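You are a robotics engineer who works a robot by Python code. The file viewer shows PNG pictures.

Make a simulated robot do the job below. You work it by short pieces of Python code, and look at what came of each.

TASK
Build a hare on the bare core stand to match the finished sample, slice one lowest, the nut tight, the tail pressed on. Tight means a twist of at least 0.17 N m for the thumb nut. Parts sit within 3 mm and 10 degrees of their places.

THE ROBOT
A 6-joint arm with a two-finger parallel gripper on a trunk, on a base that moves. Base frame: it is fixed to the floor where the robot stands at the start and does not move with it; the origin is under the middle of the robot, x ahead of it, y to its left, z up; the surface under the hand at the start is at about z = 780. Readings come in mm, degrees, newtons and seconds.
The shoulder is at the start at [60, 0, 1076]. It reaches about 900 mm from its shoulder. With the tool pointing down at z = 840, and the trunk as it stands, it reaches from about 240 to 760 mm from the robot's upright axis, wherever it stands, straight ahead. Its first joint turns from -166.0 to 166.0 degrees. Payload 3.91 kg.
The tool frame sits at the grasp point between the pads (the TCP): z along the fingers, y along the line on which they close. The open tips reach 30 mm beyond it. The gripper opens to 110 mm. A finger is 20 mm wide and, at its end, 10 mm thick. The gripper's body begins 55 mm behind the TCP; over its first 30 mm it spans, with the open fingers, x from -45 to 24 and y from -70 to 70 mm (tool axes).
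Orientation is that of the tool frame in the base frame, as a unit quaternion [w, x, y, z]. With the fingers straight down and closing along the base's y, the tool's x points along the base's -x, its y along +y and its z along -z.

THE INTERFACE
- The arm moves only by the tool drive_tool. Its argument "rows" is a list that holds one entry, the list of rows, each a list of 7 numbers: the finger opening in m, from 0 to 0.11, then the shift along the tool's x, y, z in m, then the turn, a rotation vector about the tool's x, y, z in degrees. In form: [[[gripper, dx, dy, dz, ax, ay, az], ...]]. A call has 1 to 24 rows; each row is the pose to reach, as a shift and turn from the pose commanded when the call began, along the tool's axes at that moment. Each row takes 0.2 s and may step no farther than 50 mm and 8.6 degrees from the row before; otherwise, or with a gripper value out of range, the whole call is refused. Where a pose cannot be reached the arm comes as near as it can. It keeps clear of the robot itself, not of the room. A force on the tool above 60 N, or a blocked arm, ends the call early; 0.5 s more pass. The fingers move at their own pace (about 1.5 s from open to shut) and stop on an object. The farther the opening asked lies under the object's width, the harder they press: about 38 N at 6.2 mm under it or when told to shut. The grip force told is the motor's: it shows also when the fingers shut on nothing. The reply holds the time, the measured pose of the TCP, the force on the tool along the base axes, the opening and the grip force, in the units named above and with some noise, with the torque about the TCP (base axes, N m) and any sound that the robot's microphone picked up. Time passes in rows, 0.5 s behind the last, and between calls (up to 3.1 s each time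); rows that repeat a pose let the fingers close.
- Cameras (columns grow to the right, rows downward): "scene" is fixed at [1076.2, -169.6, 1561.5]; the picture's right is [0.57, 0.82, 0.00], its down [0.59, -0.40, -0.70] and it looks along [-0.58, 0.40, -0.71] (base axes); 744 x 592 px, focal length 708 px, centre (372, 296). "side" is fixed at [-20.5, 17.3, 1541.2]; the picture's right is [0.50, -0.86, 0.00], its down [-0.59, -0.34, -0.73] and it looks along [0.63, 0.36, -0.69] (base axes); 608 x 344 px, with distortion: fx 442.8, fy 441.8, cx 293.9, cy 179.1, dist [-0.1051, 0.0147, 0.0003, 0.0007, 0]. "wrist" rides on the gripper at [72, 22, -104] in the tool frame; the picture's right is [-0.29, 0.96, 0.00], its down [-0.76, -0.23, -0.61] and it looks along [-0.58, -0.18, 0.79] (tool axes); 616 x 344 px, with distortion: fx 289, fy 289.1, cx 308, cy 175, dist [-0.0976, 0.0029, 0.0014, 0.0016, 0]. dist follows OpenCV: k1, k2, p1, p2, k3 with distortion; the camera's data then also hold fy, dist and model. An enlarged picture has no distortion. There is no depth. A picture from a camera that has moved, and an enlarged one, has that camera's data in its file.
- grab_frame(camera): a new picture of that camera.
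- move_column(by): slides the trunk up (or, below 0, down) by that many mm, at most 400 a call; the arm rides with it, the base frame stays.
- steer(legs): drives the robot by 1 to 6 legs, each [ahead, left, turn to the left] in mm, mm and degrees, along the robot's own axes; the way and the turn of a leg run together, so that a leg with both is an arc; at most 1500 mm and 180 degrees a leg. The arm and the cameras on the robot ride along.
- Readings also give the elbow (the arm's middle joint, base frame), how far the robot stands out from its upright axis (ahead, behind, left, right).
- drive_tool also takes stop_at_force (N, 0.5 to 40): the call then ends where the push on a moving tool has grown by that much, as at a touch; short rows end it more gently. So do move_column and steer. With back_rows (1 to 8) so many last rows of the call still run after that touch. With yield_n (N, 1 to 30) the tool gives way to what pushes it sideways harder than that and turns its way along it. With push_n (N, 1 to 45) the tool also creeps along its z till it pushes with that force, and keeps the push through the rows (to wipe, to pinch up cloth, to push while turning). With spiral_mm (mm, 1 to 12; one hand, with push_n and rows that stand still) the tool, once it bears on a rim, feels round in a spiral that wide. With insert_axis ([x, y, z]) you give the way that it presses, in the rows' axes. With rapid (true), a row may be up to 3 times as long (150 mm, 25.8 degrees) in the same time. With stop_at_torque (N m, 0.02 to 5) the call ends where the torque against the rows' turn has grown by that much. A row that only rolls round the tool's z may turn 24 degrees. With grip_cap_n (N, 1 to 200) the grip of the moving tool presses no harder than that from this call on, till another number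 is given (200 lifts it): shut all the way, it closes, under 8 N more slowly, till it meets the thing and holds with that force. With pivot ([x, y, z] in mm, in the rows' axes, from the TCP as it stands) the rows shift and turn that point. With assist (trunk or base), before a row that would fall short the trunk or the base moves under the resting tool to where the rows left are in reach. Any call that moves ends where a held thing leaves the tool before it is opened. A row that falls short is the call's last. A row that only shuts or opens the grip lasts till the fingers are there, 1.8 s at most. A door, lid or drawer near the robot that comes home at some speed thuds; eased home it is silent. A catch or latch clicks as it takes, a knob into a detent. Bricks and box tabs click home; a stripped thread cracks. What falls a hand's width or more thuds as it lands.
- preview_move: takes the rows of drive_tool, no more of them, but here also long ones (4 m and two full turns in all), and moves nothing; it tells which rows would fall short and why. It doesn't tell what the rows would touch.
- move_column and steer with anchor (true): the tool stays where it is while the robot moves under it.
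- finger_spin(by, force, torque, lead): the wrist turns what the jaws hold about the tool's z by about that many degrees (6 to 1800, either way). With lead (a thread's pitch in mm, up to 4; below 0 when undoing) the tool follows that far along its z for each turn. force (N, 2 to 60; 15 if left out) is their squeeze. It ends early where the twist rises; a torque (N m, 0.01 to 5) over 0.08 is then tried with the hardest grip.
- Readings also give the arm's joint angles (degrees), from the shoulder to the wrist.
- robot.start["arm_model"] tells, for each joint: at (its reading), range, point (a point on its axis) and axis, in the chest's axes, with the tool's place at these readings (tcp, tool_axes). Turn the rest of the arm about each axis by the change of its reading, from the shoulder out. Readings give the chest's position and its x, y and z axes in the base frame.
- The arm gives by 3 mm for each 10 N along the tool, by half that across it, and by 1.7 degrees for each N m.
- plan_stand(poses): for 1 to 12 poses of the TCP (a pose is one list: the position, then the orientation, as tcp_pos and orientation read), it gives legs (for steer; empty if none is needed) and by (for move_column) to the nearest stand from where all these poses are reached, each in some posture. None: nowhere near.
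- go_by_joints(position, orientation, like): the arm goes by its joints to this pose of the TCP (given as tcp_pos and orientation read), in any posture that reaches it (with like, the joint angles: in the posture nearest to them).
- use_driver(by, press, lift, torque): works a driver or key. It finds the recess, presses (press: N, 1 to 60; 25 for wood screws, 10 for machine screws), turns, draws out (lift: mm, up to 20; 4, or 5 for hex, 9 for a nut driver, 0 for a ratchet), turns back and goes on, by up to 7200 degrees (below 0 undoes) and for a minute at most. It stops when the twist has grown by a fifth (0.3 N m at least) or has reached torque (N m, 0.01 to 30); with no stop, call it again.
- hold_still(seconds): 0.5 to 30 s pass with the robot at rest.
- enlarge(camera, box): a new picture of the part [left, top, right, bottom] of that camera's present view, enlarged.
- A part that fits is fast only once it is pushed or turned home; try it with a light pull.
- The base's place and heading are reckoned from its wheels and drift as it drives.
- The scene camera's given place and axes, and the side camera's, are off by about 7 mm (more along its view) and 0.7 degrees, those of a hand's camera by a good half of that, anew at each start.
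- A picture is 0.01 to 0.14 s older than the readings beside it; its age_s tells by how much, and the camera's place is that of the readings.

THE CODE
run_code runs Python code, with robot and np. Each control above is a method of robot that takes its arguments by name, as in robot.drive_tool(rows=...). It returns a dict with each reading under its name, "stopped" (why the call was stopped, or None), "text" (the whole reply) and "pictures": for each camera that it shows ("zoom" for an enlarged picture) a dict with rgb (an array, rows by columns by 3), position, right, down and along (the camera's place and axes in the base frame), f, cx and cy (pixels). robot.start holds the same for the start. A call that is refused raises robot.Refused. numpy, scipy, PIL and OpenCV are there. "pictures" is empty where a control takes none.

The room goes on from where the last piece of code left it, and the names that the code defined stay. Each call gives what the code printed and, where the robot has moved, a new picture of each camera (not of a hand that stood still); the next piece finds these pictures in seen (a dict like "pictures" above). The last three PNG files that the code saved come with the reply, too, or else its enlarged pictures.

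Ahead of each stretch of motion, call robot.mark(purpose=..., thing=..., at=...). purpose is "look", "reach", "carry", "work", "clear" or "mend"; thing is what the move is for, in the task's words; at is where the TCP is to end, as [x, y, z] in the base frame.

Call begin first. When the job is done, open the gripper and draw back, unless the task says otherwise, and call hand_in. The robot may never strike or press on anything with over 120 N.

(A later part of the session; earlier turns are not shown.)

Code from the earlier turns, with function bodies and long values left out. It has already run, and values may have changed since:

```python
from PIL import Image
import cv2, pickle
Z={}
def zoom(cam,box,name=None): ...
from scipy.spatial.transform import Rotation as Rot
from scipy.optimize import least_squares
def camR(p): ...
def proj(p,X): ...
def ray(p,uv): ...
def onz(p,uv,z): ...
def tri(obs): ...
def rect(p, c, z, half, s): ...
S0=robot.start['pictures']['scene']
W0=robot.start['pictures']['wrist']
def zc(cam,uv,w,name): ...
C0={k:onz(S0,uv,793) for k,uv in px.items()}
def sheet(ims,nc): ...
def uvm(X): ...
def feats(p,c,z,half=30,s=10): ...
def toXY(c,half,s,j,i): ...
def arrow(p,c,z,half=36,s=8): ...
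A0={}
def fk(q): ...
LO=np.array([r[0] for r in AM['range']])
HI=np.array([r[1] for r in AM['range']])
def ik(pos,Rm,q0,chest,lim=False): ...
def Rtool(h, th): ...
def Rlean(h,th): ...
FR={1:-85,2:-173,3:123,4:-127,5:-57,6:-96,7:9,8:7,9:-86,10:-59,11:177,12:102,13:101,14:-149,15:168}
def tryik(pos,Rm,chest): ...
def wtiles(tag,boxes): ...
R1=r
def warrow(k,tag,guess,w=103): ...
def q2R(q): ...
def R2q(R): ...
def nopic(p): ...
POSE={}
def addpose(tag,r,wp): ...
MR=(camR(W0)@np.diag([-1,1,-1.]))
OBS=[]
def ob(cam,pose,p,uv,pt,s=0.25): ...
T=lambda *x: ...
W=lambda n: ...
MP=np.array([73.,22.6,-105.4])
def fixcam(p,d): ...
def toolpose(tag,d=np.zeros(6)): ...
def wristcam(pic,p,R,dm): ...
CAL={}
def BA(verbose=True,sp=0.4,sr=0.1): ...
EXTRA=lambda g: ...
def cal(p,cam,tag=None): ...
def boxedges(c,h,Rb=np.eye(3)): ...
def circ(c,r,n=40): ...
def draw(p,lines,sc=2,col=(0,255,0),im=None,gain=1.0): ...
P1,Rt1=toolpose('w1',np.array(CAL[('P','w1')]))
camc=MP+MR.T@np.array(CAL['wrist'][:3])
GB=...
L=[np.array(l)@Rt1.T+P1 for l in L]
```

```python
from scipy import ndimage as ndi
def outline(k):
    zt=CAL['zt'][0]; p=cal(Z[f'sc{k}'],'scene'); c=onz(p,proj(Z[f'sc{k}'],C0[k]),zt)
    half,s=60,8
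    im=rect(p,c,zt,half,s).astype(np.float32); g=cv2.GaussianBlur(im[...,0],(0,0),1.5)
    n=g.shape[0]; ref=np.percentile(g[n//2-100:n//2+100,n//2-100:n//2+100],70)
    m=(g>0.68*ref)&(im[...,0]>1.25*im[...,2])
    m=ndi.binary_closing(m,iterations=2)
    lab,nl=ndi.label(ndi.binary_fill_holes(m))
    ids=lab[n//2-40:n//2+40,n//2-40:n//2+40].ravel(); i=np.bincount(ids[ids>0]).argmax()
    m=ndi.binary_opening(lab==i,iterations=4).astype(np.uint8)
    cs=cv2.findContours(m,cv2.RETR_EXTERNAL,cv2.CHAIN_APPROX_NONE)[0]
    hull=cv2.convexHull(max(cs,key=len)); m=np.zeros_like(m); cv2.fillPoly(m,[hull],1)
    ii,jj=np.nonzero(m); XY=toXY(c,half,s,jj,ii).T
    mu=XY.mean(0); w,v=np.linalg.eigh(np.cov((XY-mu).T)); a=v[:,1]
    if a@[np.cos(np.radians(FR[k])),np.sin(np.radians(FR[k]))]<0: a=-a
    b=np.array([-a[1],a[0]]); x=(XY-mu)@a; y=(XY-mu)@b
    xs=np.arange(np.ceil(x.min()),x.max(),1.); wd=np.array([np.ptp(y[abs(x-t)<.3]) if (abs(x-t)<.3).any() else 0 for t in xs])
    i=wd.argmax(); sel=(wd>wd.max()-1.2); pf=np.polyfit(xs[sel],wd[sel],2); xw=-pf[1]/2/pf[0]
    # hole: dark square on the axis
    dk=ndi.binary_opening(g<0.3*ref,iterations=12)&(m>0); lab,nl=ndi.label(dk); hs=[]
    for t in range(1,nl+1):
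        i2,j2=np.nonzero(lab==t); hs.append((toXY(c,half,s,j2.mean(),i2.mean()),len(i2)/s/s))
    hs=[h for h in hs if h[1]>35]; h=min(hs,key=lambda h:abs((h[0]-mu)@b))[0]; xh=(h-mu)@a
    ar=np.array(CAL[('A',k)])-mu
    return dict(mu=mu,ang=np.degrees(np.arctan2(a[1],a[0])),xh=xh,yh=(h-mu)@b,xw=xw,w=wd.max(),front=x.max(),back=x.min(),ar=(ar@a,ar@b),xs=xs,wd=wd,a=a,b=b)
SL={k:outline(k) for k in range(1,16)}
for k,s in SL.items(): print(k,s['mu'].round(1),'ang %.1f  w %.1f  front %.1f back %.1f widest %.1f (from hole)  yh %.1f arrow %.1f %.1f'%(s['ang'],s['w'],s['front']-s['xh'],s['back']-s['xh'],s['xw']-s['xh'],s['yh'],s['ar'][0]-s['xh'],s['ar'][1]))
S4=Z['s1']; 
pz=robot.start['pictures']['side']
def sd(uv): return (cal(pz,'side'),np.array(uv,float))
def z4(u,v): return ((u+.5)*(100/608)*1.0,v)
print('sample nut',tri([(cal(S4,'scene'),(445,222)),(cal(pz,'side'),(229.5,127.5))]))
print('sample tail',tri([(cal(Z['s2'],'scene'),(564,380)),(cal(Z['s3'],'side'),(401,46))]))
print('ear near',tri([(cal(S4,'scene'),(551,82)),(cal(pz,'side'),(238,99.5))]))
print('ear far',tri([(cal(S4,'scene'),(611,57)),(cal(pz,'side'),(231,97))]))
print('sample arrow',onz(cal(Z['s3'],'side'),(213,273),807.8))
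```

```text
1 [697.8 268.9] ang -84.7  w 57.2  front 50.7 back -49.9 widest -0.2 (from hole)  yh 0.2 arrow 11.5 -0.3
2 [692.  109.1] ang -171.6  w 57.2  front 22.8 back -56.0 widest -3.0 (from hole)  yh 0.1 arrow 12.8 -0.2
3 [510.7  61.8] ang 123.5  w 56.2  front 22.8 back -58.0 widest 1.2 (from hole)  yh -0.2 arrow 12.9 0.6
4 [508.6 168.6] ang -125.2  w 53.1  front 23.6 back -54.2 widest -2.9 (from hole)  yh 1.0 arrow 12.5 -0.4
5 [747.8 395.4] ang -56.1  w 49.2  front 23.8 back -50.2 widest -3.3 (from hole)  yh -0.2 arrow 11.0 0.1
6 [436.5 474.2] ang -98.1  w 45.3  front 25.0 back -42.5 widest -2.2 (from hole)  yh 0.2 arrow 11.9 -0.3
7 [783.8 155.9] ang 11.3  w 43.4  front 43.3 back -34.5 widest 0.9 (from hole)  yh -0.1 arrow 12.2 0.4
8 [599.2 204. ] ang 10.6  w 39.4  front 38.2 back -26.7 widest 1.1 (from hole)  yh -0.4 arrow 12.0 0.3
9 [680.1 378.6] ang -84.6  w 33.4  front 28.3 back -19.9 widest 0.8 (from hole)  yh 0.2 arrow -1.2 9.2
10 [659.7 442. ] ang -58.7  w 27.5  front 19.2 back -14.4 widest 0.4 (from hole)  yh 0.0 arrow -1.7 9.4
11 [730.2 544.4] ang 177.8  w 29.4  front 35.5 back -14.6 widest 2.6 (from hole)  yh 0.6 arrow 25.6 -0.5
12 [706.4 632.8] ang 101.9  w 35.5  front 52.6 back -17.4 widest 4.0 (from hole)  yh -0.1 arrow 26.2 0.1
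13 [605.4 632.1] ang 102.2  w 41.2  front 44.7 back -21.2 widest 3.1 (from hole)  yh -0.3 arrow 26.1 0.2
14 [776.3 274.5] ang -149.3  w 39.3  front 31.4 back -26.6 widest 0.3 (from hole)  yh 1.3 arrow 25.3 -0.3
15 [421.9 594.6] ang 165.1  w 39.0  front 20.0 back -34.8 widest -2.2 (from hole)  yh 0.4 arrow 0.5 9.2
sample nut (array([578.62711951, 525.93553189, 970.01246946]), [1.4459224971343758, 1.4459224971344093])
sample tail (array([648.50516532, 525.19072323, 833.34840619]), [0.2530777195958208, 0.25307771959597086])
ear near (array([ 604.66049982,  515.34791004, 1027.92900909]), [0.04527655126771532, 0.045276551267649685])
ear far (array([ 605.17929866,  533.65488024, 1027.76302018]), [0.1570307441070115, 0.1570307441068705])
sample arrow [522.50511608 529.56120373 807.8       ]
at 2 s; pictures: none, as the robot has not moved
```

```python
CHEST=np.array([112.7,308.8,1076.3])
def Rz(a): return Rot.from_euler('z',a,degrees=True).as_matrix()
def dirv(a): return np.array([np.cos(np.radians(a)),np.sin(np.radians(a)),0])
def line(a,b,r,st=3):
    a=np.array(a,float); b=np.array(b,float); n=max(2,int(np.linalg.norm(b-a)/st)+1)
    return np.c_[np.linspace(a,b,n),np.full(n,r)]
def slab(c,ang,x0,x1,hw,z0,z1,st=4):
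    pts=[]
    for x in np.linspace(x0,x1,int((x1-x0)/st)+2):
        for y in np.linspace(-hw,hw,int(2*hw/st)+2): pts.append([x,y,z1])
    P=np.array(pts)@Rz(ang).T+[c[0],c[1],0]
    return np.c_[P,np.zeros(len(P))]
def slicepts(k,hole,ang,zt):
    s=SL[k]; pts=[]
    for x,w in zip(s['xs'][::2],s['wd'][::2]):
        for y in (-w/2,0,w/2):
            for z in (0,-5): pts.append([x-s['xh'],y,z])
    P=np.array(pts)@Rz(ang).T+[hole[0],hole[1],zt]; return np.c_[P,np.zeros(len(P))]
Wp=lambda n:np.array(CAL[('W',n)])
DONE=[]; GONE=set()
def holeof(k):
    s=SL[k]; return s['mu']+s['xh']*s['a']
def world():
    zt=CAL['zt'][0]; rod=Wp('rod'); zb=Wp('sarrow')[2]; O={}
    O['rod']=np.r_[line([*rod[:2],zb],rod-[0,0,15],5.7),line(rod-[0,0,15],rod-[0,0,2],2.6)]
    O['stand']=slab(rod,97.7,-84,61,40,0,zb)
    pin=Wp('pin'); O['pin']=line([*pin[:2],zb],pin-[0,0,3],5)
    for n in('legA','legB'):
        if n not in GONE: t=Wp(n); O[n]=line([*t[:2],zt],t-[0,0,4],5.5)
    for n in('earA','earB'):
        if n not in GONE: t=Wp(n); O[n]=np.r_[line([*t[:2],zt],t-[0,0,20],10),line(t-[0,0,20],t-[0,0,4],5)]
    O['rack']=slab((Wp('legB')+Wp('earA'))/2,97.7,-80,80,14,0,zt+3)
    sc=np.array([579,526.]); sm=[slab(sc,177,-84,61,40,0,zb)]
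    for k in range(1,16): sm.append(slicepts(k,sc,177,zb+10*k))
    sm+=[line([604.7,515.3,955],[604.7,515.3,1022],10),line([605.2,533.6,955],[605.2,533.6,1022],10),line([648.5,525,810],[648.5,525,835],11),line([579,526,960],[579,526,964],12)]
    O['sample']=np.concatenate(sm)
    for k in range(1,16):
        if k in DONE: O[f's{k}']=slicepts(k,rod,97.7,zb+10*k)
        elif k not in GONE: O[f's{k}']=slicepts(k,holeof(k),SL[k]['ang'],zt)
    if 'tail' not in GONE: O['tail']=line([*TAIL0[:2],zt-5],[*TAIL0[:2],zt+1],10.5)
    if 'nut' not in GONE: O['nut']=line([*NUT0[:2],zt-8],[*NUT0[:2],zt-7],12)
    O.update(MORE()); return O
MORE=lambda:{}
TAIL0=tri([(cal(Z['a'],'scene'),(332,490)),(cal(pz,'side'),(428,247.5))])[0]; NUT0=onz(cal(S0,'scene'),(660,255),800); print(TAIL0,NUT0)
def gboxes(op):
    I=np.eye(3); h=op/2
    return dict(f1=((0,h+5,15),(10,5,15),I),f2=((0,-h-5,15),(10,5,15),I),f1b=((0,h+7.5,-33),(12,7.5,35),I),f2b=((0,-h-7.5,-33),(12,7.5,35),I),
      rail=((0,0,-62.5),(24,57,7.5),I),body=((0,0,-85),(25,58,15),I),motor=((-35,0,-75),(10,17,20),I),cam=(MP-MR[2]*11,(14,14,13),MR.T),
      brk=((50,16,-120),(20,7,10),Rz(17)))
def dbox(P,b):
    c,h,Rb=b; q=np.abs((P[:,:3]-c)@Rb)-h
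    return np.linalg.norm(np.maximum(q,0),axis=1)+np.minimum(q.max(1),0)-P[:,3]
def dseg(P,a,b,r):
    d=b-a; t=np.clip((P[:,:3]-a)@d/(d@d),0,1); return np.linalg.norm(P[:,:3]-a-t[:,None]*d,axis=1)-r-P[:,3]
def clear(p,R,op,q,O,held=None):
    out={}; B=gboxes(op)
    if held is not None: B['held']=held
    J=fk(q)[2]+CHEST
    for n,P in O.items():
        L=np.c_[(P[:,:3]-p)@R,P[:,3]]
        for g,b in B.items(): out[(g,n)]=dbox(L,b).min()
        out[('wrist',n)]=dseg(L,np.array([0,0,-135.]),np.array([0,0,-205.]),48).min()
        out[('fore',n)]=dseg(P,J[4],J[5],52).min()
    zm=CAL['zt'][0]-10
    for g,(c,h,Rb) in B.items(): out[(g,'mat')]=(p+R@np.array(c))[2]-np.abs((R@Rb)[2])@h-zm
    return out
def tipoff(th): 
    # tool-frame point of the finger tip's lowest corner (middle of the tip when upright)
    return np.array([-10*np.clip(th/12,-1,1),0,30.])
def pose(w):
    R=Rlean(w[3],w[4]); return np.array(w[:3])-R@tipoff(w[4]),R
def show(out,n=5,skip=()):
    return [(k,round(float(v),1)) for k,v in sorted(out.items(),key=lambda t:t[1]) if not any(s==k or s in k for s in skip)][:n]
def test(w,op,skip=()):
    p,R=pose(w); q=tryik(p,R,CHEST)
    if isinstance(q,tuple): print(w,q); return
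    print(np.round(w,0),q,show(clear(p,R,op,q,world()),skip=skip))
zm=CAL['zt'][0]-10; rod=Wp('rod'); zb=Wp('sarrow')[2]
for h in (95.3,275.3): test([*holeof(1),zm+1.5,h,45],72,skip=('s1',))
for h in (97.7,277.7): test([*rod[:2],zb+1.5,h,45],72,skip=('s1',))
for th in (35,40,42): test([*holeof(2),zm+1.5,188.4,th],72,skip=('s2',))
for th in (35,40,42): test([*rod[:2],zb+11.5,97.7,th],72,skip=('s1',))
```

```text
[625.06760647  66.82553689 798.56958186] [646.62752137 675.28767682 800.        ]
[698. 269. 791.  95.  45.] [20. 74.  0. 57. 41. 77. 45.] [(('f1', 'mat'), 1.5), (('f2', 'mat'), 1.5), (('f1', 's14'), 4.4), (('f1b', 's14'), 11.3), (('f1b', 'mat'), 19.9)]
[698. 269. 791. 275.  45.] [-13.  68.   0.  71. -53.  62. -47.] [(('f1', 'mat'), 1.5), (('f2', 'mat'), 1.5), (('f2', 's14'), 4.4), (('f2b', 's14'), 18.0), (('f1b', 'mat'), 19.9)]
[483. 353. 809.  98.  45.] [ 19.  55.   0. 108.  51.  55.  19.] [(('f1', 'stand'), 2.3), (('f2', 'stand'), 2.3), (('motor', 'pin'), 15.8), (('f1', 'mat'), 19.3), (('f2', 'mat'), 19.3)]
[483. 353. 809. 278.  45.] [-35.  55.   0. 108. -50.  55. -19.] [(('f2', 'stand'), 2.3), (('f1', 'stand'), 2.3), (('f1', 'mat'), 19.3), (('f2', 'mat'), 19.3), (('f1b', 'stand'), 19.9)]
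[678. 107. 791. 188.  35.] [ 16.  84.   0.  29. -14. 100. -23.] [(('f1', 'mat'), 1.5), (('f2', 'mat'), 1.5), (('f1b', 'mat'), 23.3), (('f2b', 'mat'), 23.3), (('f2', 'tail'), 31.4)]
[678. 107. 791. 188.  40.] [ 16.  89.   0.  20. -16. 108. -24.] [(('f1', 'mat'), 1.5), (('f2', 'mat'), 1.5), (('f1b', 'mat'), 21.7), (('f2b', 'mat'), 21.7), (('f2', 'tail'), 32.5)]
[678. 107. 791. 188.  42.] [ 15.  91.   0.  15. -17. 112. -25.] [(('f1', 'mat'), 1.5), (('f2', 'mat'), 1.5), (('f1b', 'mat'), 21.0), (('f2b', 'mat'), 21.0), (('motor', 's7'), 31.2)]
[483. 353. 819.  98.  35.] [ 14.  48.   0. 112.  48.  46.  27.] [(('f1', 'stand'), 11.6), (('f2', 'stand'), 11.6), (('cam', 'rod'), 11.7), (('rail', 'rod'), 15.2), (('brk', 'rod'), 21.5)]
[483. 353. 819.  98.  40.] [ 17.  50.   0. 110.  49.  51.  23.] [(('f1', 'stand'), 11.6), (('f2', 'stand'), 11.6), (('cam', 'rod'), 14.1), (('rail', 'rod'), 22.9), (('motor', 'pin'), 29.0)]
[483. 353. 819.  98.  42.] [ 17.  51.   0. 110.  50.  52.  22.] [(('f1', 'stand'), 11.6), (('f2', 'stand'), 11.6), (('cam', 'rod'), 16.8), (('rail', 'rod'), 25.9), (('motor', 'pin'), 26.8)]
at 2 s; pictures: none, as the robot has not moved
```

```python
ST=dict(p=np.array(R1['tcp_pos']),R=q2R(R1['orientation']),w=None,op=110.,q=np.array(R1['joint angles']),r=R1)
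def tow(p,R,href):
    y=R[:,1]; h=np.degrees(np.arctan2(-y[0],y[1]))+180; h=href+(h-href+180)%360-180
    th=np.degrees(np.arctan2(R[:,2]@dirv(h),-R[2,2])); return np.r_[p+R@tipoff(th),h,th]
ST['w']=tow(ST['p'],ST['R'],180); print(ST['w'])
def plan(wps,ops=None,blend=40,v=46,wv=8.2,acc=2,dec=3):
    Wl=[np.r_[ST['w'],ST['op']]]+[np.r_[np.array(w[:5],float),(ops[i] if ops is not None else ST['op'])] for i,w in enumerate(wps)]
    ln=lambda a,b:np.hypot(np.linalg.norm((a-b)[:3]),np.linalg.norm((a-b)[3:5])*5.6)+1e-9
    bl=blend if hasattr(blend,'__len__') else [blend]*len(wps)
    D=[Wl[0]]
    for i in range(1,len(Wl)-1):
        a,b,c=Wl[i-1:i+2]; la,lc=ln(a,b),ln(b,c)
        A=b+(a-b)*min(bl[i-1]/la,.5); C=b+(c-b)*min(bl[i-1]/lc,.5)
        D+=list(np.linspace(D[-1],A,30)[1:]); D+=[(1-t)**2*A+2*t*(1-t)*b+t*t*C for t in np.linspace(0,1,20)[1:]]
    D+=list(np.linspace(D[-1],Wl[-1],30)[1:]); D=np.array(D)
    PS=[pose(d) for d in D]
    ds=[max(np.linalg.norm(PS[i+1][0]-PS[i][0])/v,np.degrees(Rot.from_matrix(PS[i][1].T@PS[i+1][1]).magnitude())/wv)+1e-9 for i in range(len(D)-1)]
    s=np.r_[0,np.cumsum(ds)]; n=1
    while True:
        i=np.arange(n); sp=np.minimum(1,np.minimum((i+1)/(acc+.5),(n-i)/(dec+.5)))
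        if sp.sum()>=s[-1]: break
        n+=1
    t=np.cumsum(sp)*s[-1]/sp.sum()
    return np.array([np.interp(t,s,D[:,j]) for j in range(6)]).T
def check(rowsW,skip=(),held=None,n=4):
    q=ST['q'].copy(); O=world(); worst={}; Q=[]; prev=np.r_[ST['w'],ST['op']]
    for w in rowsW:
        for ww in ((prev+w)/2,w):
            p,R=pose(ww); q,e=ik(p,R,q,CHEST); Q.append(q.copy())
            if e>0.3 or (q<LO-1e-6).any() or (q>HI+1e-6).any(): print('IK!',ww.round(0),q.round(0),round(e,1))
            for k,vv in clear(p,R,ww[5],q,O,held).items(): worst[k]=min(worst.get(k,1e9),vv)
        prev=w
    Q=np.array(Q); print(len(rowsW),'rows; q end',Q[-1].round(0),'max dq/row',(2*np.abs(np.diff(Q,axis=0)).max()).round(0),'min|J6|',np.abs(Q[:,5]).min().round(0),show(worst,n,skip))
def torows(rowsW):
    out=[]
    for w in rowsW:
        p,R=pose(w); out.append([float(np.clip(w[5],0,110))/1000,*(ST['R'].T@(p-ST['p'])/1000).tolist(),*Rot.from_matrix(ST['R'].T@R).as_rotvec(degrees=True).tolist()])
    return out
LOG=[]
def after(r,wcmd,sync=False):
    pm,Rm=np.array(r['tcp_pos']),q2R(r['orientation']); p,R=pose(wcmd)
    ST.update(q=np.array(r['joint angles']),r=r,op=float(wcmd[5]))
    if r['stopped'] or sync: ST.update(p=pm,R=Rm,w=tow(pm,Rm,wcmd[3]))
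    else: ST.update(p=p,R=R,w=np.array(wcmd[:5]))
    LOG.append(r)
    known=('time_s','tcp_pos','orientation','ft_force','moment','opening','finger_force','joint angles','elbow','trunk travel','robot x','stands out','chest')
    extra=[l for l in r['text'].split('\n') if not l.startswith(known)]
    print('t',r['time_s'],'tip',tow(pm,Rm,wcmd[3]).round(1),'err',(pm-p).round(1),Rot.from_matrix(Rm@R.T).as_rotvec(degrees=True).round(2),'F',r['ft_force'],'M',r['moment'],'op',r['opening'],r['finger_force'],'chestz',r['chest position'][2],r['stopped'] or '',*extra)
    return r
def run(rowsW,sync=False,**kw):
    rowsW=np.array(rowsW); nc=(len(rowsW)+23)//24
    for part in np.array_split(rowsW,nc):
        r=robot.drive_tool(rows=[torows(part)],**kw); after(r,part[-1],sync)
        if r['stopped']: break
    return r
def mark(purpose,thing,w): robot.mark(purpose=purpose,thing=thing,at=[round(float(x),1) for x in pose(w)[0]])
PRE=[*holeof(1),zm+55,95.3,45]
MID=[645,238,935,118,14]
rw=plan([MID],[85],dec=1); check(rw)
mark('reach','slice one',[*holeof(1),zm+1.5,95.3,45]); r=run(rw)
```

```text
[ 562.7354928   190.9        1024.89986901  180.            0.11459152]
9 rows; q end [13. 44.  0. 76. 11. 70. 44.] max dq/row 9.0 min|J6| 66.0 [(('f2', 'earB'), 89.9), (('f1', 'earB'), 95.5), (('f1', 'earA'), 114.2), (('f2b', 'earB'), 114.3)]
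t 5.3 tip [644.8 237.5 937.1 118.   13.8] err [-0.2 -0.4  2.1] [-0.21  0.06 -0.05] F [0.8, -0.2, 0.0] M [0.02, -0.02, 0.0] op 85.1 0.0 chestz 1076.3  joints allow a turn about the tool's z of: [120.0, -210.0]
at 5 s; pictures: scene, wrist, side
```

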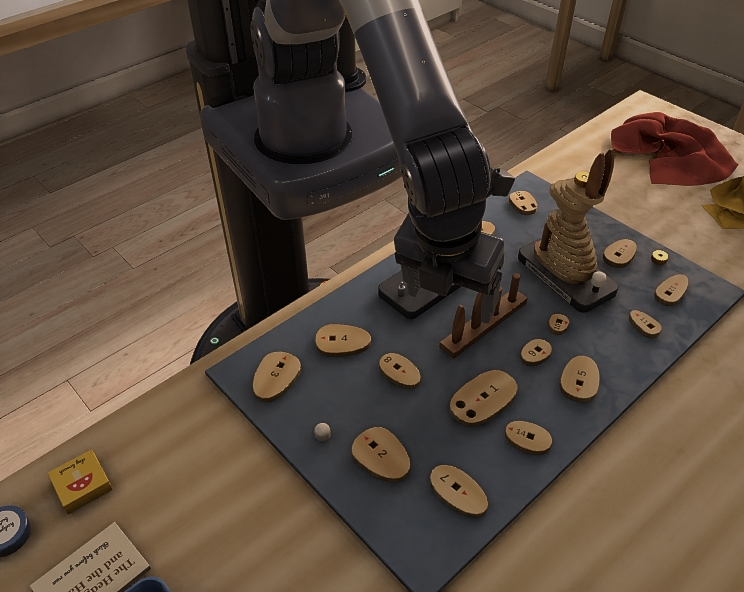

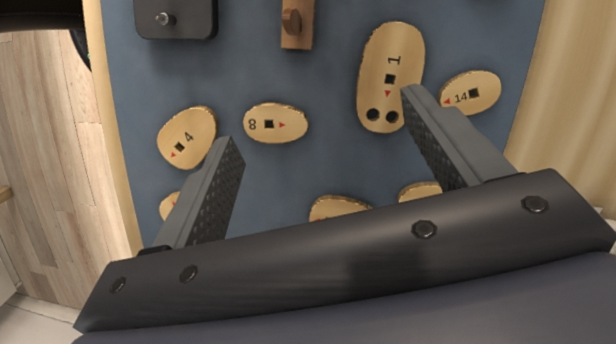

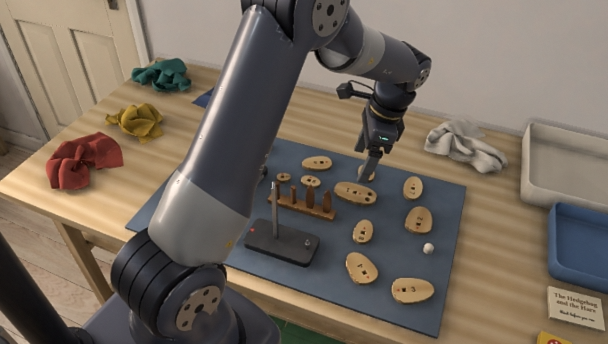

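```python
print(nopic(r['pictures']['wrist'])); print(nopic(seen['wrist']))
def wzoom(X,tag,name,w=103):
    uv=proj(cal(seen_w(),'wrist',tag),X)
    if not(6<uv[0]<610 and 6<uv[1]<338): return None
    asp=344/616
    l=min(max(uv[0]-w/2,0),616-w); t=min(max(uv[1]-w*asp/2,0),344-w*asp)
    return zoom('wrist',[l,t,l+w,t+w*asp],name)
WP={}
def seen_w(): return WP['last']
def newview(tag):
    WP['last']=robot.grab_frame(camera='wrist')['pictures']['wrist']; WP[tag]=WP['last']
    addpose(tag,ST['r'],WP['last'])
    P=POSE[tag]; print(tag,'cam in tool',(P['R'].T@(P['cp']-P['p'])).round(1),'rot diff',Rot.from_matrix((P['cR']@P['R']).T@MR).as_rotvec(degrees=True).round(2))
def addarrows(tag,ks,tol=6):
    zt=CAL['zt'][0]
    for k in ks:
        g=np.r_[CAL[('A',k)],zt]; p=wzoom(g,tag,f'{tag}_{k}')
        if p is None: continue
        pc=cal(p,'wrist',tag); a=arrow(pc,g,zt,half=14)
        if a is None or not 19<a[1]<23.5 or np.linalg.norm(a[0]-g)>tol: print(k,'skip',a); continue
        print(k,(a[0]-g).round(2),round(float(a[1]),1)); ob('wrist',tag,p,proj(pc,a[0]),('A',k),0.1)
newview('w2'); addarrows('w2',[1,4,8,14],12)
wzoom(Wp('pin'),'w2','w2_pin'); wzoom(Wp('earB'),'w2','w2_ear'); zoom('side',[325,100,440,185],'w2_s')
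```

```text
Traceback (most recent call last):
  File "code20", line 2, in <module>
    print(nopic(r['pictures']['wrist'])); print(nopic(seen['wrist']))
                ~~~~~~~~~~~~~^^^^^^^^^
KeyError: 'wrist'
at 5 s; pictures: none, as the robot has not moved
```

```python
print(r['pictures'].keys()); print(nopic(seen['wrist']))
def wzoom(X,tag,name,w=103):
    uv=proj(cal(seen_w(),'wrist',tag),X)
    if not(6<uv[0]<610 and 6<uv[1]<338): return None
    asp=344/616
    l=min(max(uv[0]-w/2,0),616-w); t=min(max(uv[1]-w*asp/2,0),344-w*asp)
    return zoom('wrist',[l,t,l+w,t+w*asp],name)
WP={}
def seen_w(): return WP['last']
def newview(tag):
    WP['last']=robot.grab_frame(camera='wrist')['pictures']['wrist']; WP[tag]=WP['last']
    addpose(tag,ST['r'],WP['last'])
    P=POSE[tag]; print(tag,'cam in tool',(P['R'].T@(P['cp']-P['p'])).round(1),'rot diff',Rot.from_matrix((P['cR']@P['R']).T@MR).as_rotvec(degrees=True).round(2))
def addarrows(tag,ks,tol=6):
    zt=CAL['zt'][0]
    for k in ks:
        g=np.r_[CAL[('A',k)],zt]; p=wzoom(g,tag,f'{tag}_{k}')
        if p is None: continue
        pc=cal(p,'wrist',tag); a=arrow(pc,g,zt,half=14)
        if a is None or not 19<a[1]<23.5 or np.linalg.norm(a[0]-g)>tol: print(k,'skip',a); continue
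        print(k,(a[0]-g).round(2),round(float(a[1]),1)); ob('wrist',tag,p,proj(pc,a[0]),('A',k),0.1)
newview('w2'); print(nopic(WP['w2'])); addarrows('w2',[1,4,8,14],12)
wzoom(Wp('pin'),'w2','w2_pin'); wzoom(Wp('earB'),'w2','w2_ear'); zoom('side',[325,100,440,185],'w2_s')
```

```text
dict_keys([])
{'position': array([ 641.7,  292.8, 1086.8]), 'right': array([ 0.9773,  0.1989, -0.0729]), 'down': array([ 0.2112, -0.8872,  0.4101]), 'along': array([ 0.0168, -0.4163, -0.9091]), 'f': 289.0, 'cx': 308.0, 'cy': 175.0, 'fy': 289.1, 'dist': array([-0.0976,  0.0029,  0.0014,  0.0016,  0.    ]), 'model': 'radial', 'age_s': 0.043}
w2 cam in tool [  74.7   22.8 -103.4] rot diff [0.02 0.02 0.08]
{'position': array([ 641.7,  292.8, 1086.8]), 'right': array([ 0.9773,  0.1989, -0.0729]), 'down': array([ 0.2112, -0.8872,  0.4101]), 'along': array([ 0.0168, -0.4163, -0.9091]), 'f': 289.0, 'cx': 308.0, 'cy': 175.0, 'fy': 289.1, 'dist': array([-0.0976,  0.0029,  0.0014,  0.0016,  0.    ]), 'model': 'radial', 'age_s': 0.043}
1 [0.58 0.17 0.  ] 21.1
4 [ 0.3  -0.13  0.  ] 20.7
8 [ 0.46 -0.04  0.  ] 20.9
14 [0.7  0.29 0.  ] 21.0
at 5 s; pictures: 081_zoom.png, 082_zoom.png, 083_zoom.png
```

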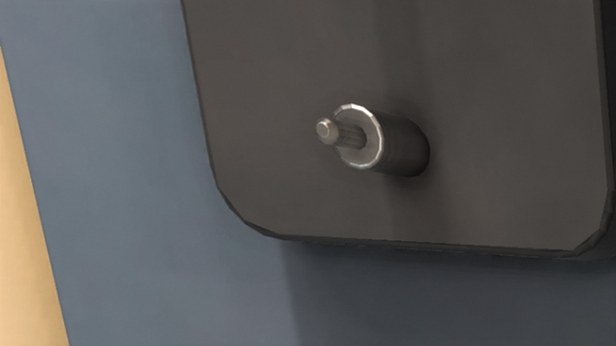

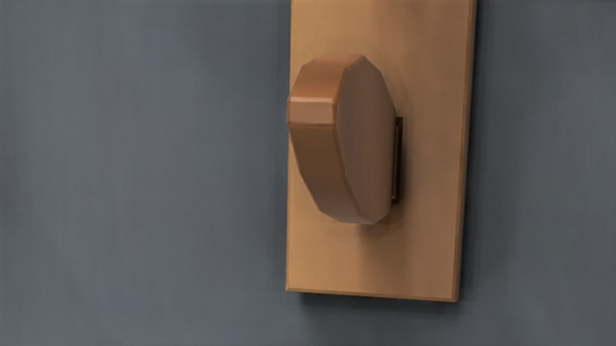

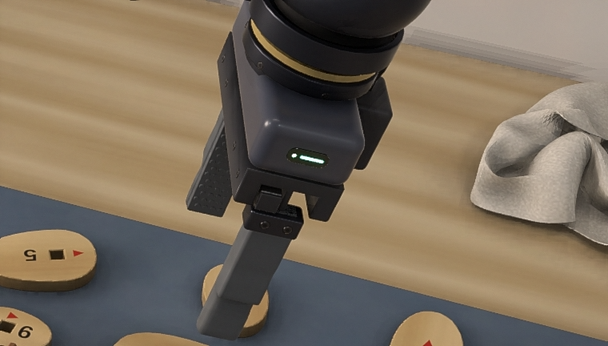

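```python
ob('wrist','w2',Z['w2_pin'],(325,129),W('pin'),.2); ob('wrist','w2',Z['w2_ear'],(311,111),W('earB'),.3)
BA(0)
SL={k:outline(k) for k in range(1,16)}; zm=CAL['zt'][0]-10
PRE=[*holeof(1),zm+45,95.3,45]
rw=plan([PRE],[68],acc=1); check(rw)
r=run(rw)
newview('w3'); addarrows('w3',[1,9,10,5,14,8],6)
```

```text
rms 0.243 worst [('wrist', 'w2', ('W', 'earB'), 0.45), ('scene', 'w1', ('T', (-10, -55, 30)), 0.92), ('side', 'w1', ('T', (-10, 55, 30)), 0.89), ('side', None, ('W', 'earB'), 0.33), ('scene', 'w1', ('T', (10, 55, 30)), 0.71), ('side', 'w1', ('S', (1, -2)), 0.3)]
7 rows; q end [20. 69.  0. 59. 41. 79. 47.] max dq/row 6.0 min|J6| 71.0 [(('f1', 's1'), 35.4), (('f2', 's1'), 35.4), (('f1', 's14'), 35.9), (('f2', 'earB'), 36.2)]
t 7.2 tip [697.2 268.3 836.7  95.5  45.1] err [-0.6 -1.2  1.5] [ 0.11 -0.    0.22] F [0.1, -0.5, -0.1] M [0.0, -0.02, -0.01] op 67.6 0.0 chestz 1076.2  joints allow a turn about the tool's z of: [120.0, -210.0]
w3 cam in tool [  74.9   21.7 -104.4] rot diff [0.05 0.06 0.11]
1 [0.26 1.53 0.  ] 21.1
14 skip None
8 skip None
at 7 s; pictures: scene, wrist, side, 086_zoom.png, 087_zoom.png, 088_zoom.png
```

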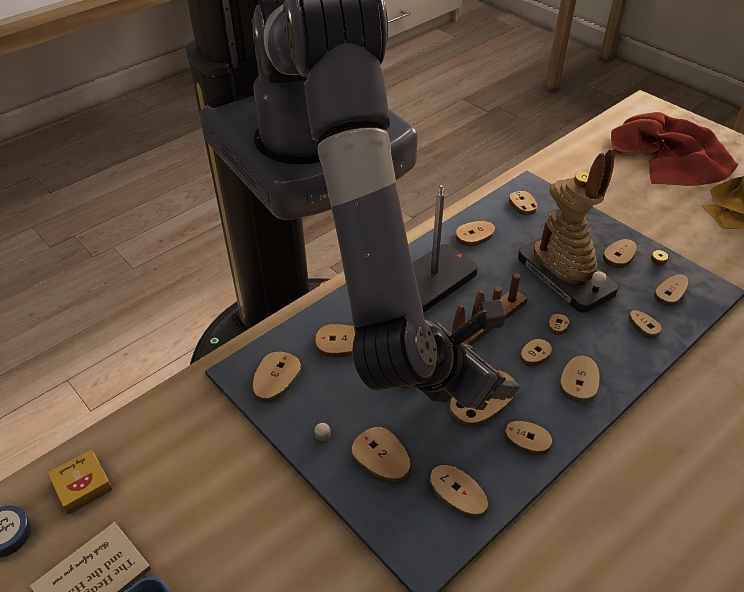

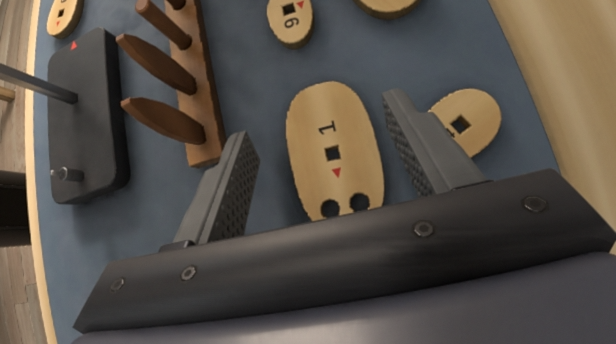

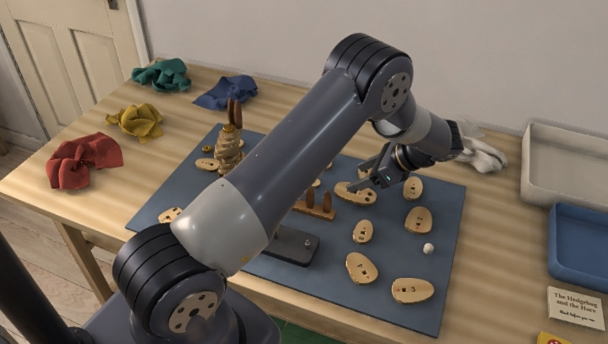

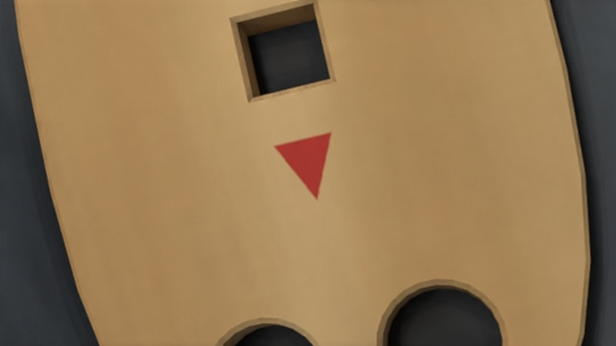

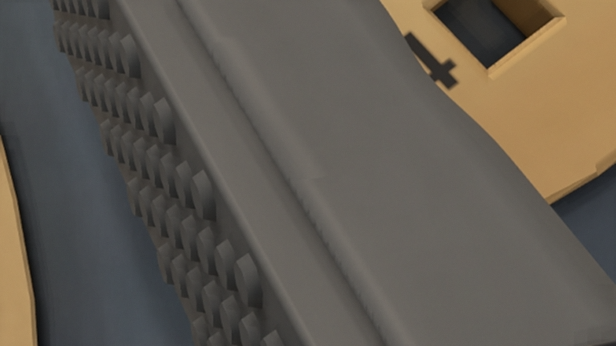

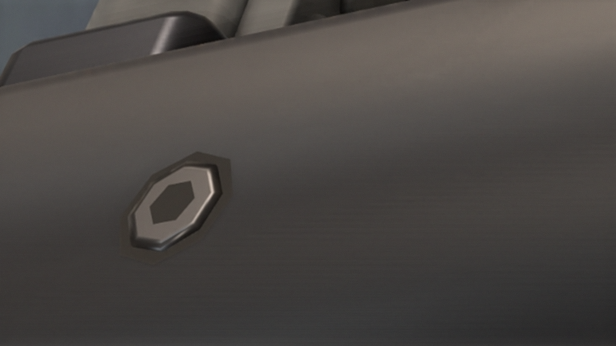

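```python
zoom('wrist',[35,20,138,77.5],'w3_sa'); zoom('wrist',[20,140,123,197.5],'w3_pin'); zoom('wrist',[85,25,235,109],'w3_ears')
ims=[]
for n,pts in (('w3_sa',['sarrow']),('w3_pin',['pin']),('w3_ears',['earA','earB'])):
    p=cal(Z[n],'wrist','w3'); print(n,[proj(p,Wp(t)).round(1) for t in pts])
```

```text
w3_sa [array([268.7, 177.7])]
w3_pin [array([211.1, 202.9])]
w3_ears [array([161.6,  72.5]), array([197. , 322.2])]
at 7 s; pictures: 090_zoom.png, 091_zoom.png, 092_zoom.png
```

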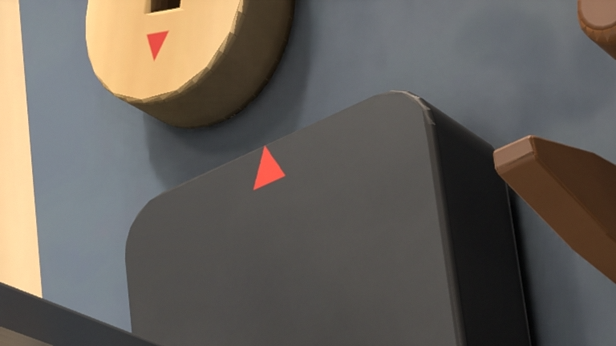

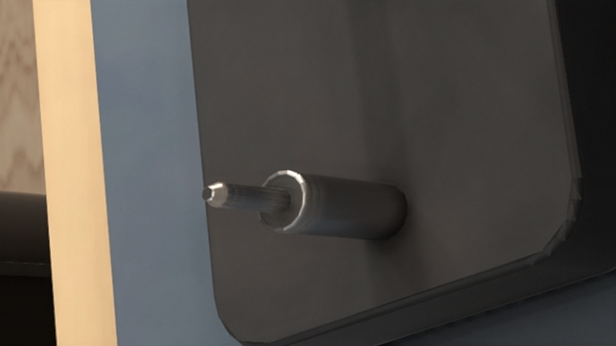

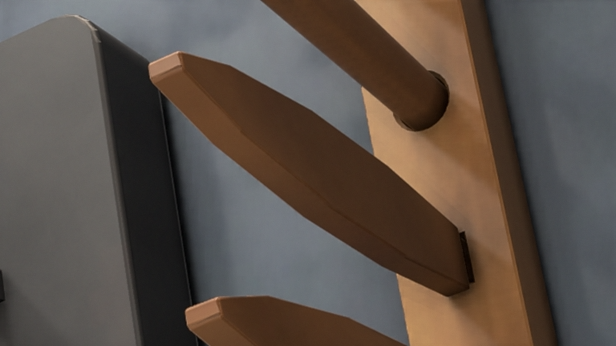

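```python
ob('wrist','w3',Z['w3_sa'],(267.7,170.3),W('sarrow'),.2); ob('wrist','w3',Z['w3_sa'],(156,42),('A',6),.2)
ob('wrist','w3',Z['w3_pin'],(207.5,194),W('pin'),.3); ob('wrist','w3',Z['w3_ears'],(165,67),W('earA'),.5); ob('wrist','w3',Z['w3_ears'],(202,314),W('earB'),.5)
BA(1,sp=0.6)
for t,P in POSE.items():
    p,R,_=fk(P['q']); print(t,'fk-read',(p+CHEST-P['p']).round(1),Rot.from_matrix(R@P['R'].T).as_rotvec(degrees=True).round(2),'cam-derived - read',(P['cp']-P['cR'].T@MR@MP-P['p']).round(1))
```

```text
scene [7.37 3.01 7.79 0.09 0.43 0.06] [1.52 0.65 2.55 0.03 0.1  0.09]
side [ 3.72 -1.26 13.48 -0.2   0.34  0.14] [1.52 0.75 2.68 0.03 0.09 0.08]
wrist [-4.86  1.7   9.58 -0.13 -0.04 -0.06] [0.22 0.3  0.52 0.08 0.08 0.11]
zt [799.99] [0.75]
scr [ 23.16  24.92  45.38 -63.13] [0.31 0.18 0.24 0.45]
('P', 'w1') [ 0.16  0.41  0.42 -0.01 -0.06 -0.02] [0.45 0.47 0.48 0.07 0.07 0.06]
('W', 'rod') [482.43 353.61 970.17] [0.73 0.67 0.62]
('W', 'legA') [588.88 416.14 851.57] [0.64 0.78 0.73]
('W', 'legB') [594.02 377.46 851.13] [0.59 0.69 0.73]
('W', 'earA') [600.01 337.86 872.52] [0.54 0.61 0.66]
('W', 'earB') [605.31 298.56 872.68] [0.47 0.52 0.66]
('W', 'pin') [492.02 284.03 832.96] [0.64 0.54 0.7 ]
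('W', 'sarrow') [474.62 409.49 807.86] [0.79 0.78 0.76]
('P', 'w2') [-0.08  0.2  -0.25  0.08  0.07 -0.  ] [0.4  0.44 0.41 0.09 0.08 0.06]
('P', 'w3') [-0.2  -0.75 -0.08 -0.02 -0.03 -0.02] [0.43 0.47 0.49 0.09 0.09 0.07]
rms 0.255 worst [('wrist', 'w2', ('W', 'earB'), 0.46), ('side', 'w1', ('T', (-10, 55, 30)), 1.05), ('scene', 'w1', ('T', (-10, -55, 30)), 0.96), ('side', None, ('W', 'pin'), 0.31), ('side', None, ('W', 'earB'), 0.31), ('side', 'w1', ('T', (10, -55, 30)), 0.72)]
w1 fk-read [-1.5 -1.6  1.5] [-0.08 -0.12 -0.05] cam-derived - read [-0.2  0.9 -0.1]
w2 fk-read [-1.9 -0.3 -0.2] [-0.03 -0.02 -0.02] cam-derived - read [-1.   1.9 -1.5]
w3 fk-read [-2.3 -0.1  1. ] [-0.   -0.04 -0.  ] cam-derived - read [-1.3  2.1  0.8]
at 7 s; pictures: none, as the robot has not moved
```

```python
zt=CAL['zt'][0]
g=np.r_[holeof(1),zt]; p=wzoom(g,'w3','w3_h1'); pc=cal(p,'wrist','w3')
def rectA(p,c,ang,half,s):
    # top view in a frame turned by ang: picture up = +x', right = -y'
    n=int(2*half*s); j,i=np.meshgrid(np.arange(n),np.arange(n))
    X=np.stack([-(i-(n-1)/2)/s,-(j-(n-1)/2)/s,0*i],-1)@Rz(ang).T+np.asarray(c)
    uv=proj(p,X).astype(np.float32)
    return cv2.remap(np.ascontiguousarray(p['rgb']),uv[...,0],uv[...,1],cv2.INTER_CUBIC)
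def grid(im,s,step=1):
    im=im.copy(); n=im.shape[0]
    for t in np.arange(-int(n/2/s),int(n/2/s)+1,step):
        for u in np.arange(-int(n/2/s),int(n/2/s)+1,step):
            cv2.circle(im,(int(round(n/2+t*s)),int(round(n/2+u*s))),1 if (t%5 or u%5) else 3,(0,255,0),-1)
    return im
Image.fromarray(grid(rectA(pc,g,SL[1]['ang'],10,40),40)).save('h1.png')
print(pc['position'],g)
a=zc('scene',(207,374),124,'mc1'); b=zc('side',(438,330),101,'mc2')
Image.fromarray(a['rgb']).save('m1.png'); Image.fromarray(b['rgb']).save('m2.png')
```

```text
[715.80844845 233.697263   982.86699146] [697.88156157 269.4470372  799.99250486]
at 7 s; pictures: h1.png, m1.png, m2.png
```

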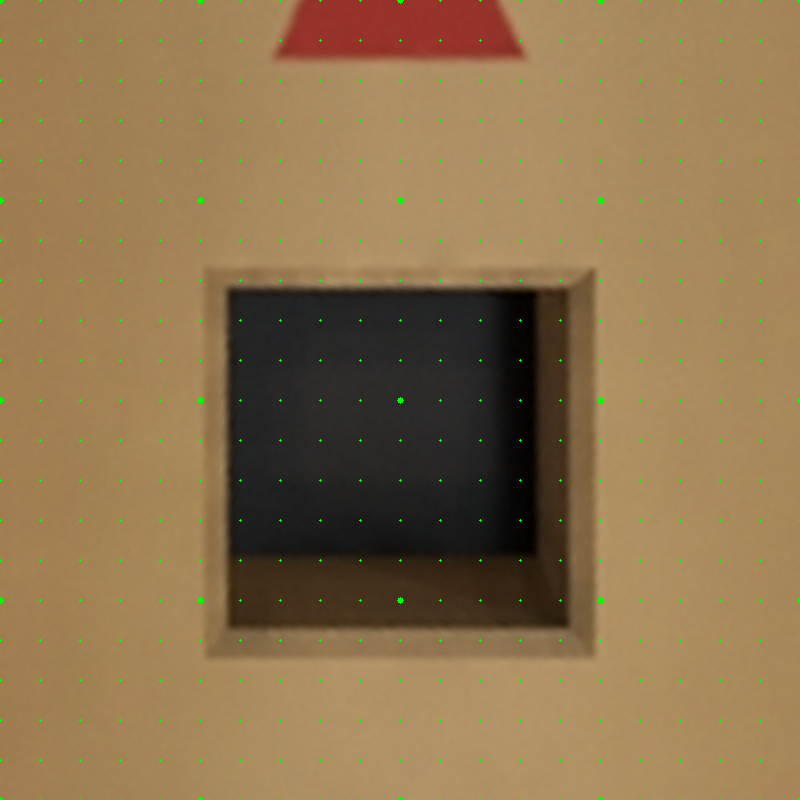

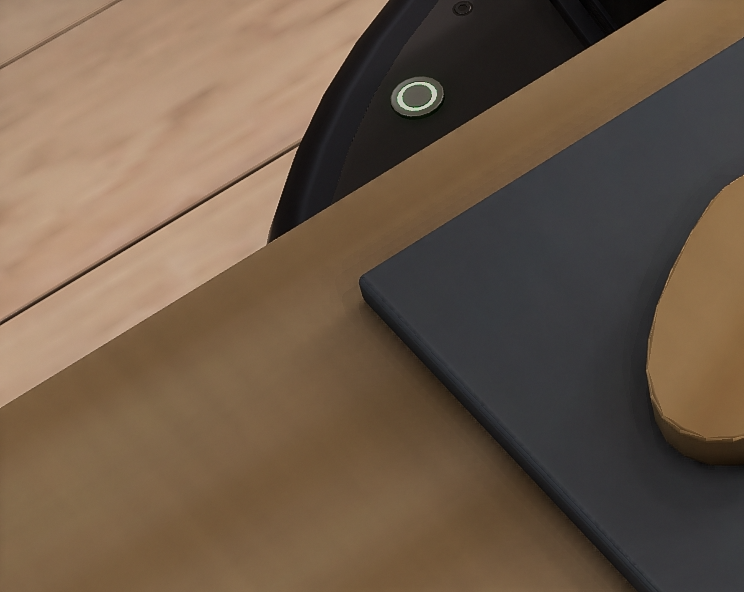

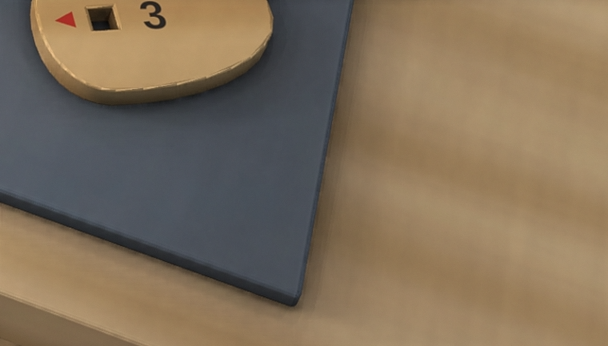

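```python
print(tri([(cal(Z['mc1'],'scene'),(361,277)),(cal(Z['mc2'],'side'),(298,297))]))
def edgefit(pc,c,ang,hx=4.25,hy=4.25,dz=-0.6,rng=(2.0,1.0,0.45),dbg=None):
    # fit the inner rim (dark inside) of a rectangular hole; c on the top face
    c=np.array(c,float)+[0,0,dz]; s=30
    for it,rg in enumerate(rng):
        half=max(hx,hy)+4; im=rectA(pc,c,ang,half,s).astype(np.float32); g=cv2.GaussianBlur(im[...,0],(0,0),2); n=g.shape[0]; m=(n-1)/2
        gi,gj=np.gradient(g); A=[];b=[];wt=[]
        for ax,sg in((0,1),(0,-1),(1,1),(1,-1)):
            hh,ht=(hx,hy) if ax==0 else (hy,hx)
            for t in np.linspace(-ht+1.0,ht-1.0,15):
                d=np.arange(-rg,rg+1e-6,1/s); nrm=sg*(hh+d)
                x,y=(nrm,np.full_like(d,t)) if ax==0 else (np.full_like(d,t),nrm)
                G=-sg*ndi.map_coordinates(gi if ax==0 else gj,[m-x*s,m-y*s],order=1)
                if it==0: G=G
                i=G.argmax()
                if G[i]<0.8: continue
                e=d[i]
                if 0<i<len(d)-1: e+=0.5*(G[i-1]-G[i+1])/(G[i-1]-2*G[i]+G[i+1])/s
                A.append([sg,0,-sg*t,1] if ax==0 else [0,sg,sg*t,1]); b.append(e)
        A=np.array(A,float); b=np.array(b)
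        so=least_squares(lambda x:np.r_[A@x-b,0.3*x[3]],np.zeros(4),loss='cauchy',f_scale=0.1)
        x=so.x; c=c+Rz(ang)@[x[0],x[1],0]; ang+=np.degrees(x[2])
    resd=A@x-b
    if dbg:
        im=rectA(pc,c,ang,half,s); m=(im.shape[0]-1)/2
        cv2.rectangle(im,(int(m-hy*s),int(m-hx*s)),(int(m+hy*s),int(m+hx*s)),(0,255,0),1); DBG[dbg]=im
    return c-[0,0,dz],ang,round(x[3],2),round(float(np.median(abs(resd))),3),int((abs(resd)<.15).sum())
DBG={}
h1=edgefit(pc,g,SL[1]['ang'],dbg='a'); print(h1)
Image.fromarray(DBG['a']).save('h1.png')
```

```text
(array([443.96494138, -12.79896089, 788.53664424]), [0.3216009663852607, 0.32160096638524505])
(array([697.73300935, 271.02592153, 799.99250486]), np.float64(-84.61623444554542), np.float64(0.03), 0.008, 60)
at 7 s; pictures: h1.png
```

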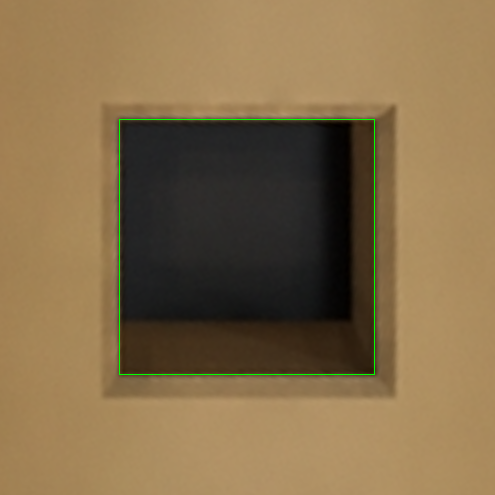

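```python
def truepose(tag): return toolpose(tag,np.array(CAL.get(('P',tag),[0]*6)))
def sync(tag):
    p,R=truepose(tag); print('sync shift',(p-ST['p']).round(2),Rot.from_matrix(R@ST['R'].T).as_rotvec(degrees=True).round(2))
    ST.update(p=p,R=R,w=tow(p,R,ST['w'][3]))
sync('w3')
zm=CAL['zt'][0]-10
G1=[h1[0][0],h1[0][1],zm+1.2,h1[1]+180,45]
rw=plan([G1],[68],v=25,acc=1,dec=2); rw=np.r_[rw,[[*G1,51.5]]]
check(rw,skip=('s1',)); r=run(rw)
newview('g1')
g=np.array(h1[0]); p=wzoom(g,'g1','g1_h'); pc=cal(p,'wrist','g1')
hh=edgefit(pc,g,h1[1],dbg='a'); print(hh, hh[0]-g)
zoom('side',[325,150,426,207],'g1_s')
```

```text
sync shift [-1.46 -0.87  1.81] [0.14 0.09 0.16]
4 rows; q end [20. 74.  0. 57. 41. 76. 45.] max dq/row 2.0 min|J6| 76.0 [(('f1', 'mat'), 1.2), (('f2', 'mat'), 1.2), (('f1', 's14'), 6.5), (('f1b', 's14'), 11.9)]
t 8.8 tip [697.5 271.3 790.3  95.1  44.8] err [-0.4  0.4 -0.9] [-0.14 -0.08 -0.33] F [0.6, -0.4, 1.1] M [-0.01, -0.02, -0.01] op 56.7 29.0 chestz 1076.2  joints allow a turn about the tool's z of: [120.0, -210.0]
g1 cam in tool [  72.9   22.3 -102.7] rot diff [0.11 0.07 0.04]
(array([697.20552826, 271.81874769, 799.99250486]), np.float64(-84.80966991368213), np.float64(-0.0), 0.006, 60) [-0.52748109  0.79282616  0.        ]
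at 9 s; pictures: scene, wrist, side, 098_zoom.png, 099_zoom.png
```

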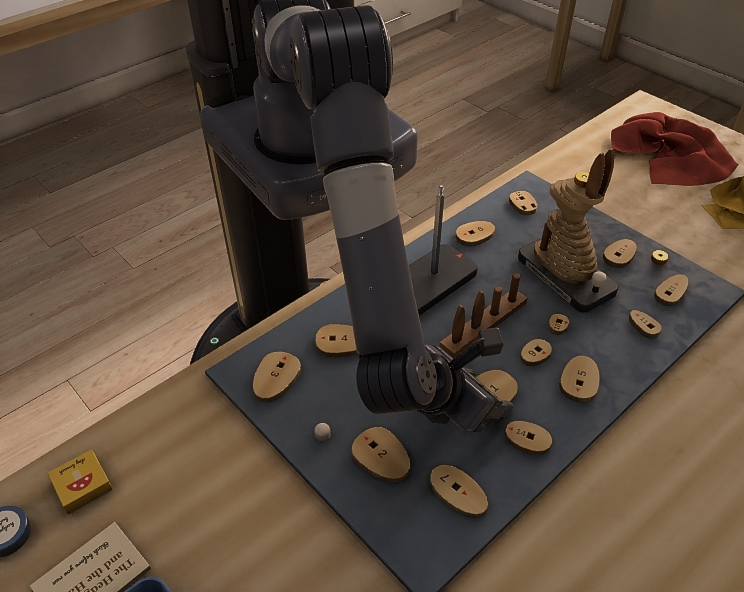

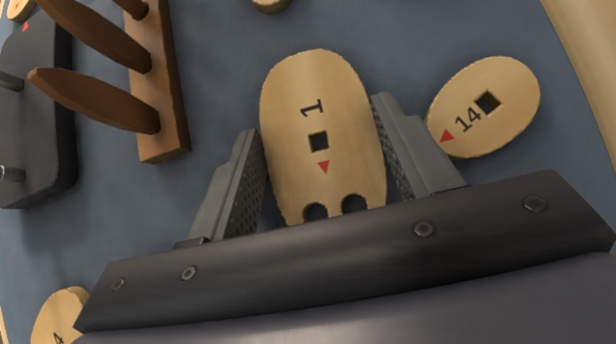

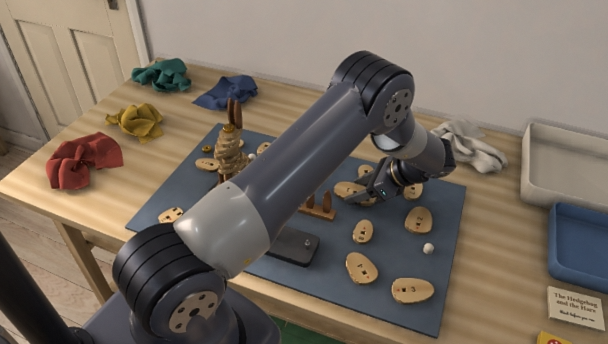

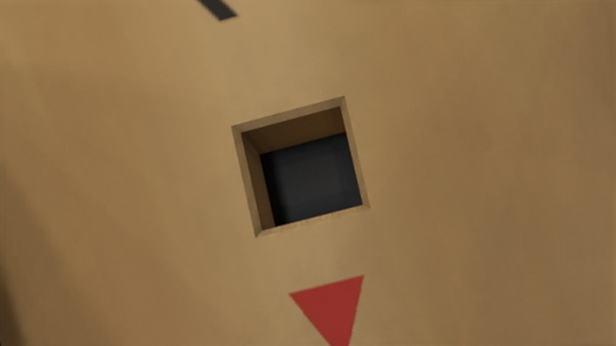

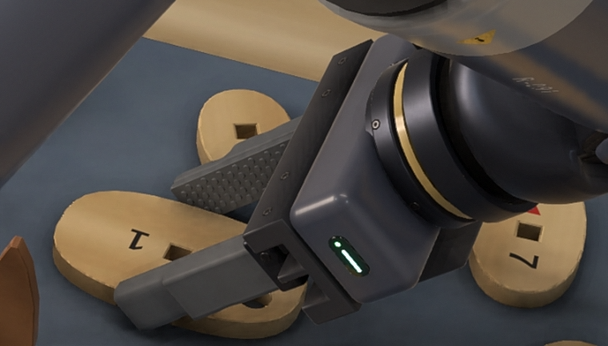

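```python
addarrows('g1',[14,4,9,6],6)
zoom('wrist',[0,0,103,57.5],'g1_sa'); zoom('wrist',[0,50,103,107.5],'g1_rod')
BA(1,sp=0.6)
def inhand(tag,g,ang,**kw):
    p=wzoom(np.array(g),tag,tag+'_h'); pc=cal(p,'wrist',tag)
    c,a,ds,md,n=edgefit(pc,g,ang,dbg='a',**kw); P,R=truepose(tag)
    H=dict(c=R.T@(c-P),R=R.T@Rz(a)); print('hole',c.round(2),'ang',round(a,2),'size',ds,'res',md,n,'in tool',H['c'].round(2))
    return H
def wfor(H,c,ang,href):
    R=Rz(ang)@H['R'].T; p=np.asarray(c)-R@H['c']
    w=tow(p,R,href); p2,R2=pose(w); w[:3]+=np.asarray(c)-(p2+R2@H['c']); return w
def heldbox(k,H):
    s=SL[k]; f,b=s['front']-s['xh']+1.5,s['back']-s['xh']-1.5
    return (H['c']+H['R']@[(f+b)/2,0,-5],np.array([(f-b)/2,s['w']/2,5]),H['R'])
H=inhand('g1',[*hh[0][:2],CAL['zt'][0]],hh[1])
d=Wp('sarrow')-Wp('pin'); SA=np.degrees(np.arctan2(d[1],d[0])); print('stand angle',SA)
```

```text
14 [-1.11  0.46  0.  ] 20.9
scene [7.64 2.87 8.16 0.08 0.45 0.09] [1.49 0.64 2.55 0.03 0.1  0.08]
side [ 3.98 -1.19 13.47 -0.2   0.37  0.17] [1.52 0.73 2.68 0.03 0.09 0.08]
wrist [-4.87  1.72  9.56 -0.14 -0.06 -0.03] [0.22 0.3  0.52 0.08 0.08 0.1 ]
zt [799.99] [0.75]
scr [ 23.16  24.92  45.37 -63.14] [0.31 0.18 0.24 0.45]
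('P', 'w1') [ 0.01  0.5   0.38 -0.01 -0.07 -0.01] [0.43 0.45 0.47 0.07 0.07 0.06]
('W', 'rod') [482.16 353.65 970.16] [0.71 0.66 0.61]
('W', 'legA') [588.53 416.24 851.57] [0.61 0.75 0.73]
('W', 'legB') [593.7  377.57 851.13] [0.56 0.66 0.73]
('W', 'earA') [599.71 337.98 872.52] [0.52 0.57 0.66]
('W', 'earB') [605.05 298.68 872.69] [0.45 0.48 0.65]
('W', 'pin') [491.77 284.09 832.97] [0.62 0.52 0.71]
('W', 'sarrow') [474.31 409.54 807.87] [0.77 0.76 0.76]
('P', 'w2') [-0.28  0.28 -0.33  0.08  0.09  0.  ] [0.39 0.41 0.41 0.09 0.08 0.06]
('P', 'w3') [-0.5  -0.58 -0.09 -0.03 -0.02 -0.01] [0.41 0.39 0.49 0.09 0.09 0.07]
('P', 'g1') [ 0.71 -0.27  0.13 -0.   -0.01 -0.01] [0.42 0.4  0.59 0.1  0.1  0.1 ]
rms 0.249 worst [('side', 'w1', ('T', (-10, 55, 30)), 1.06), ('wrist', 'w2', ('W', 'earB'), 0.44), ('scene', 'w1', ('T', (-10, -55, 30)), 0.95), ('side', None, ('W', 'pin'), 0.31), ('side', 'w1', ('T', (10, -55, 30)), 0.7), ('scene', None, ('W', 'earA'), 0.3)]
hole [697.92 271.6  799.99] ang -84.79 size 0.0 res 0.006 60 in tool [-2.91  0.1  22.24]
stand angle 97.92603634256378
at 9 s; pictures: 102_zoom.png, 103_zoom.png, 104_zoom.png
```

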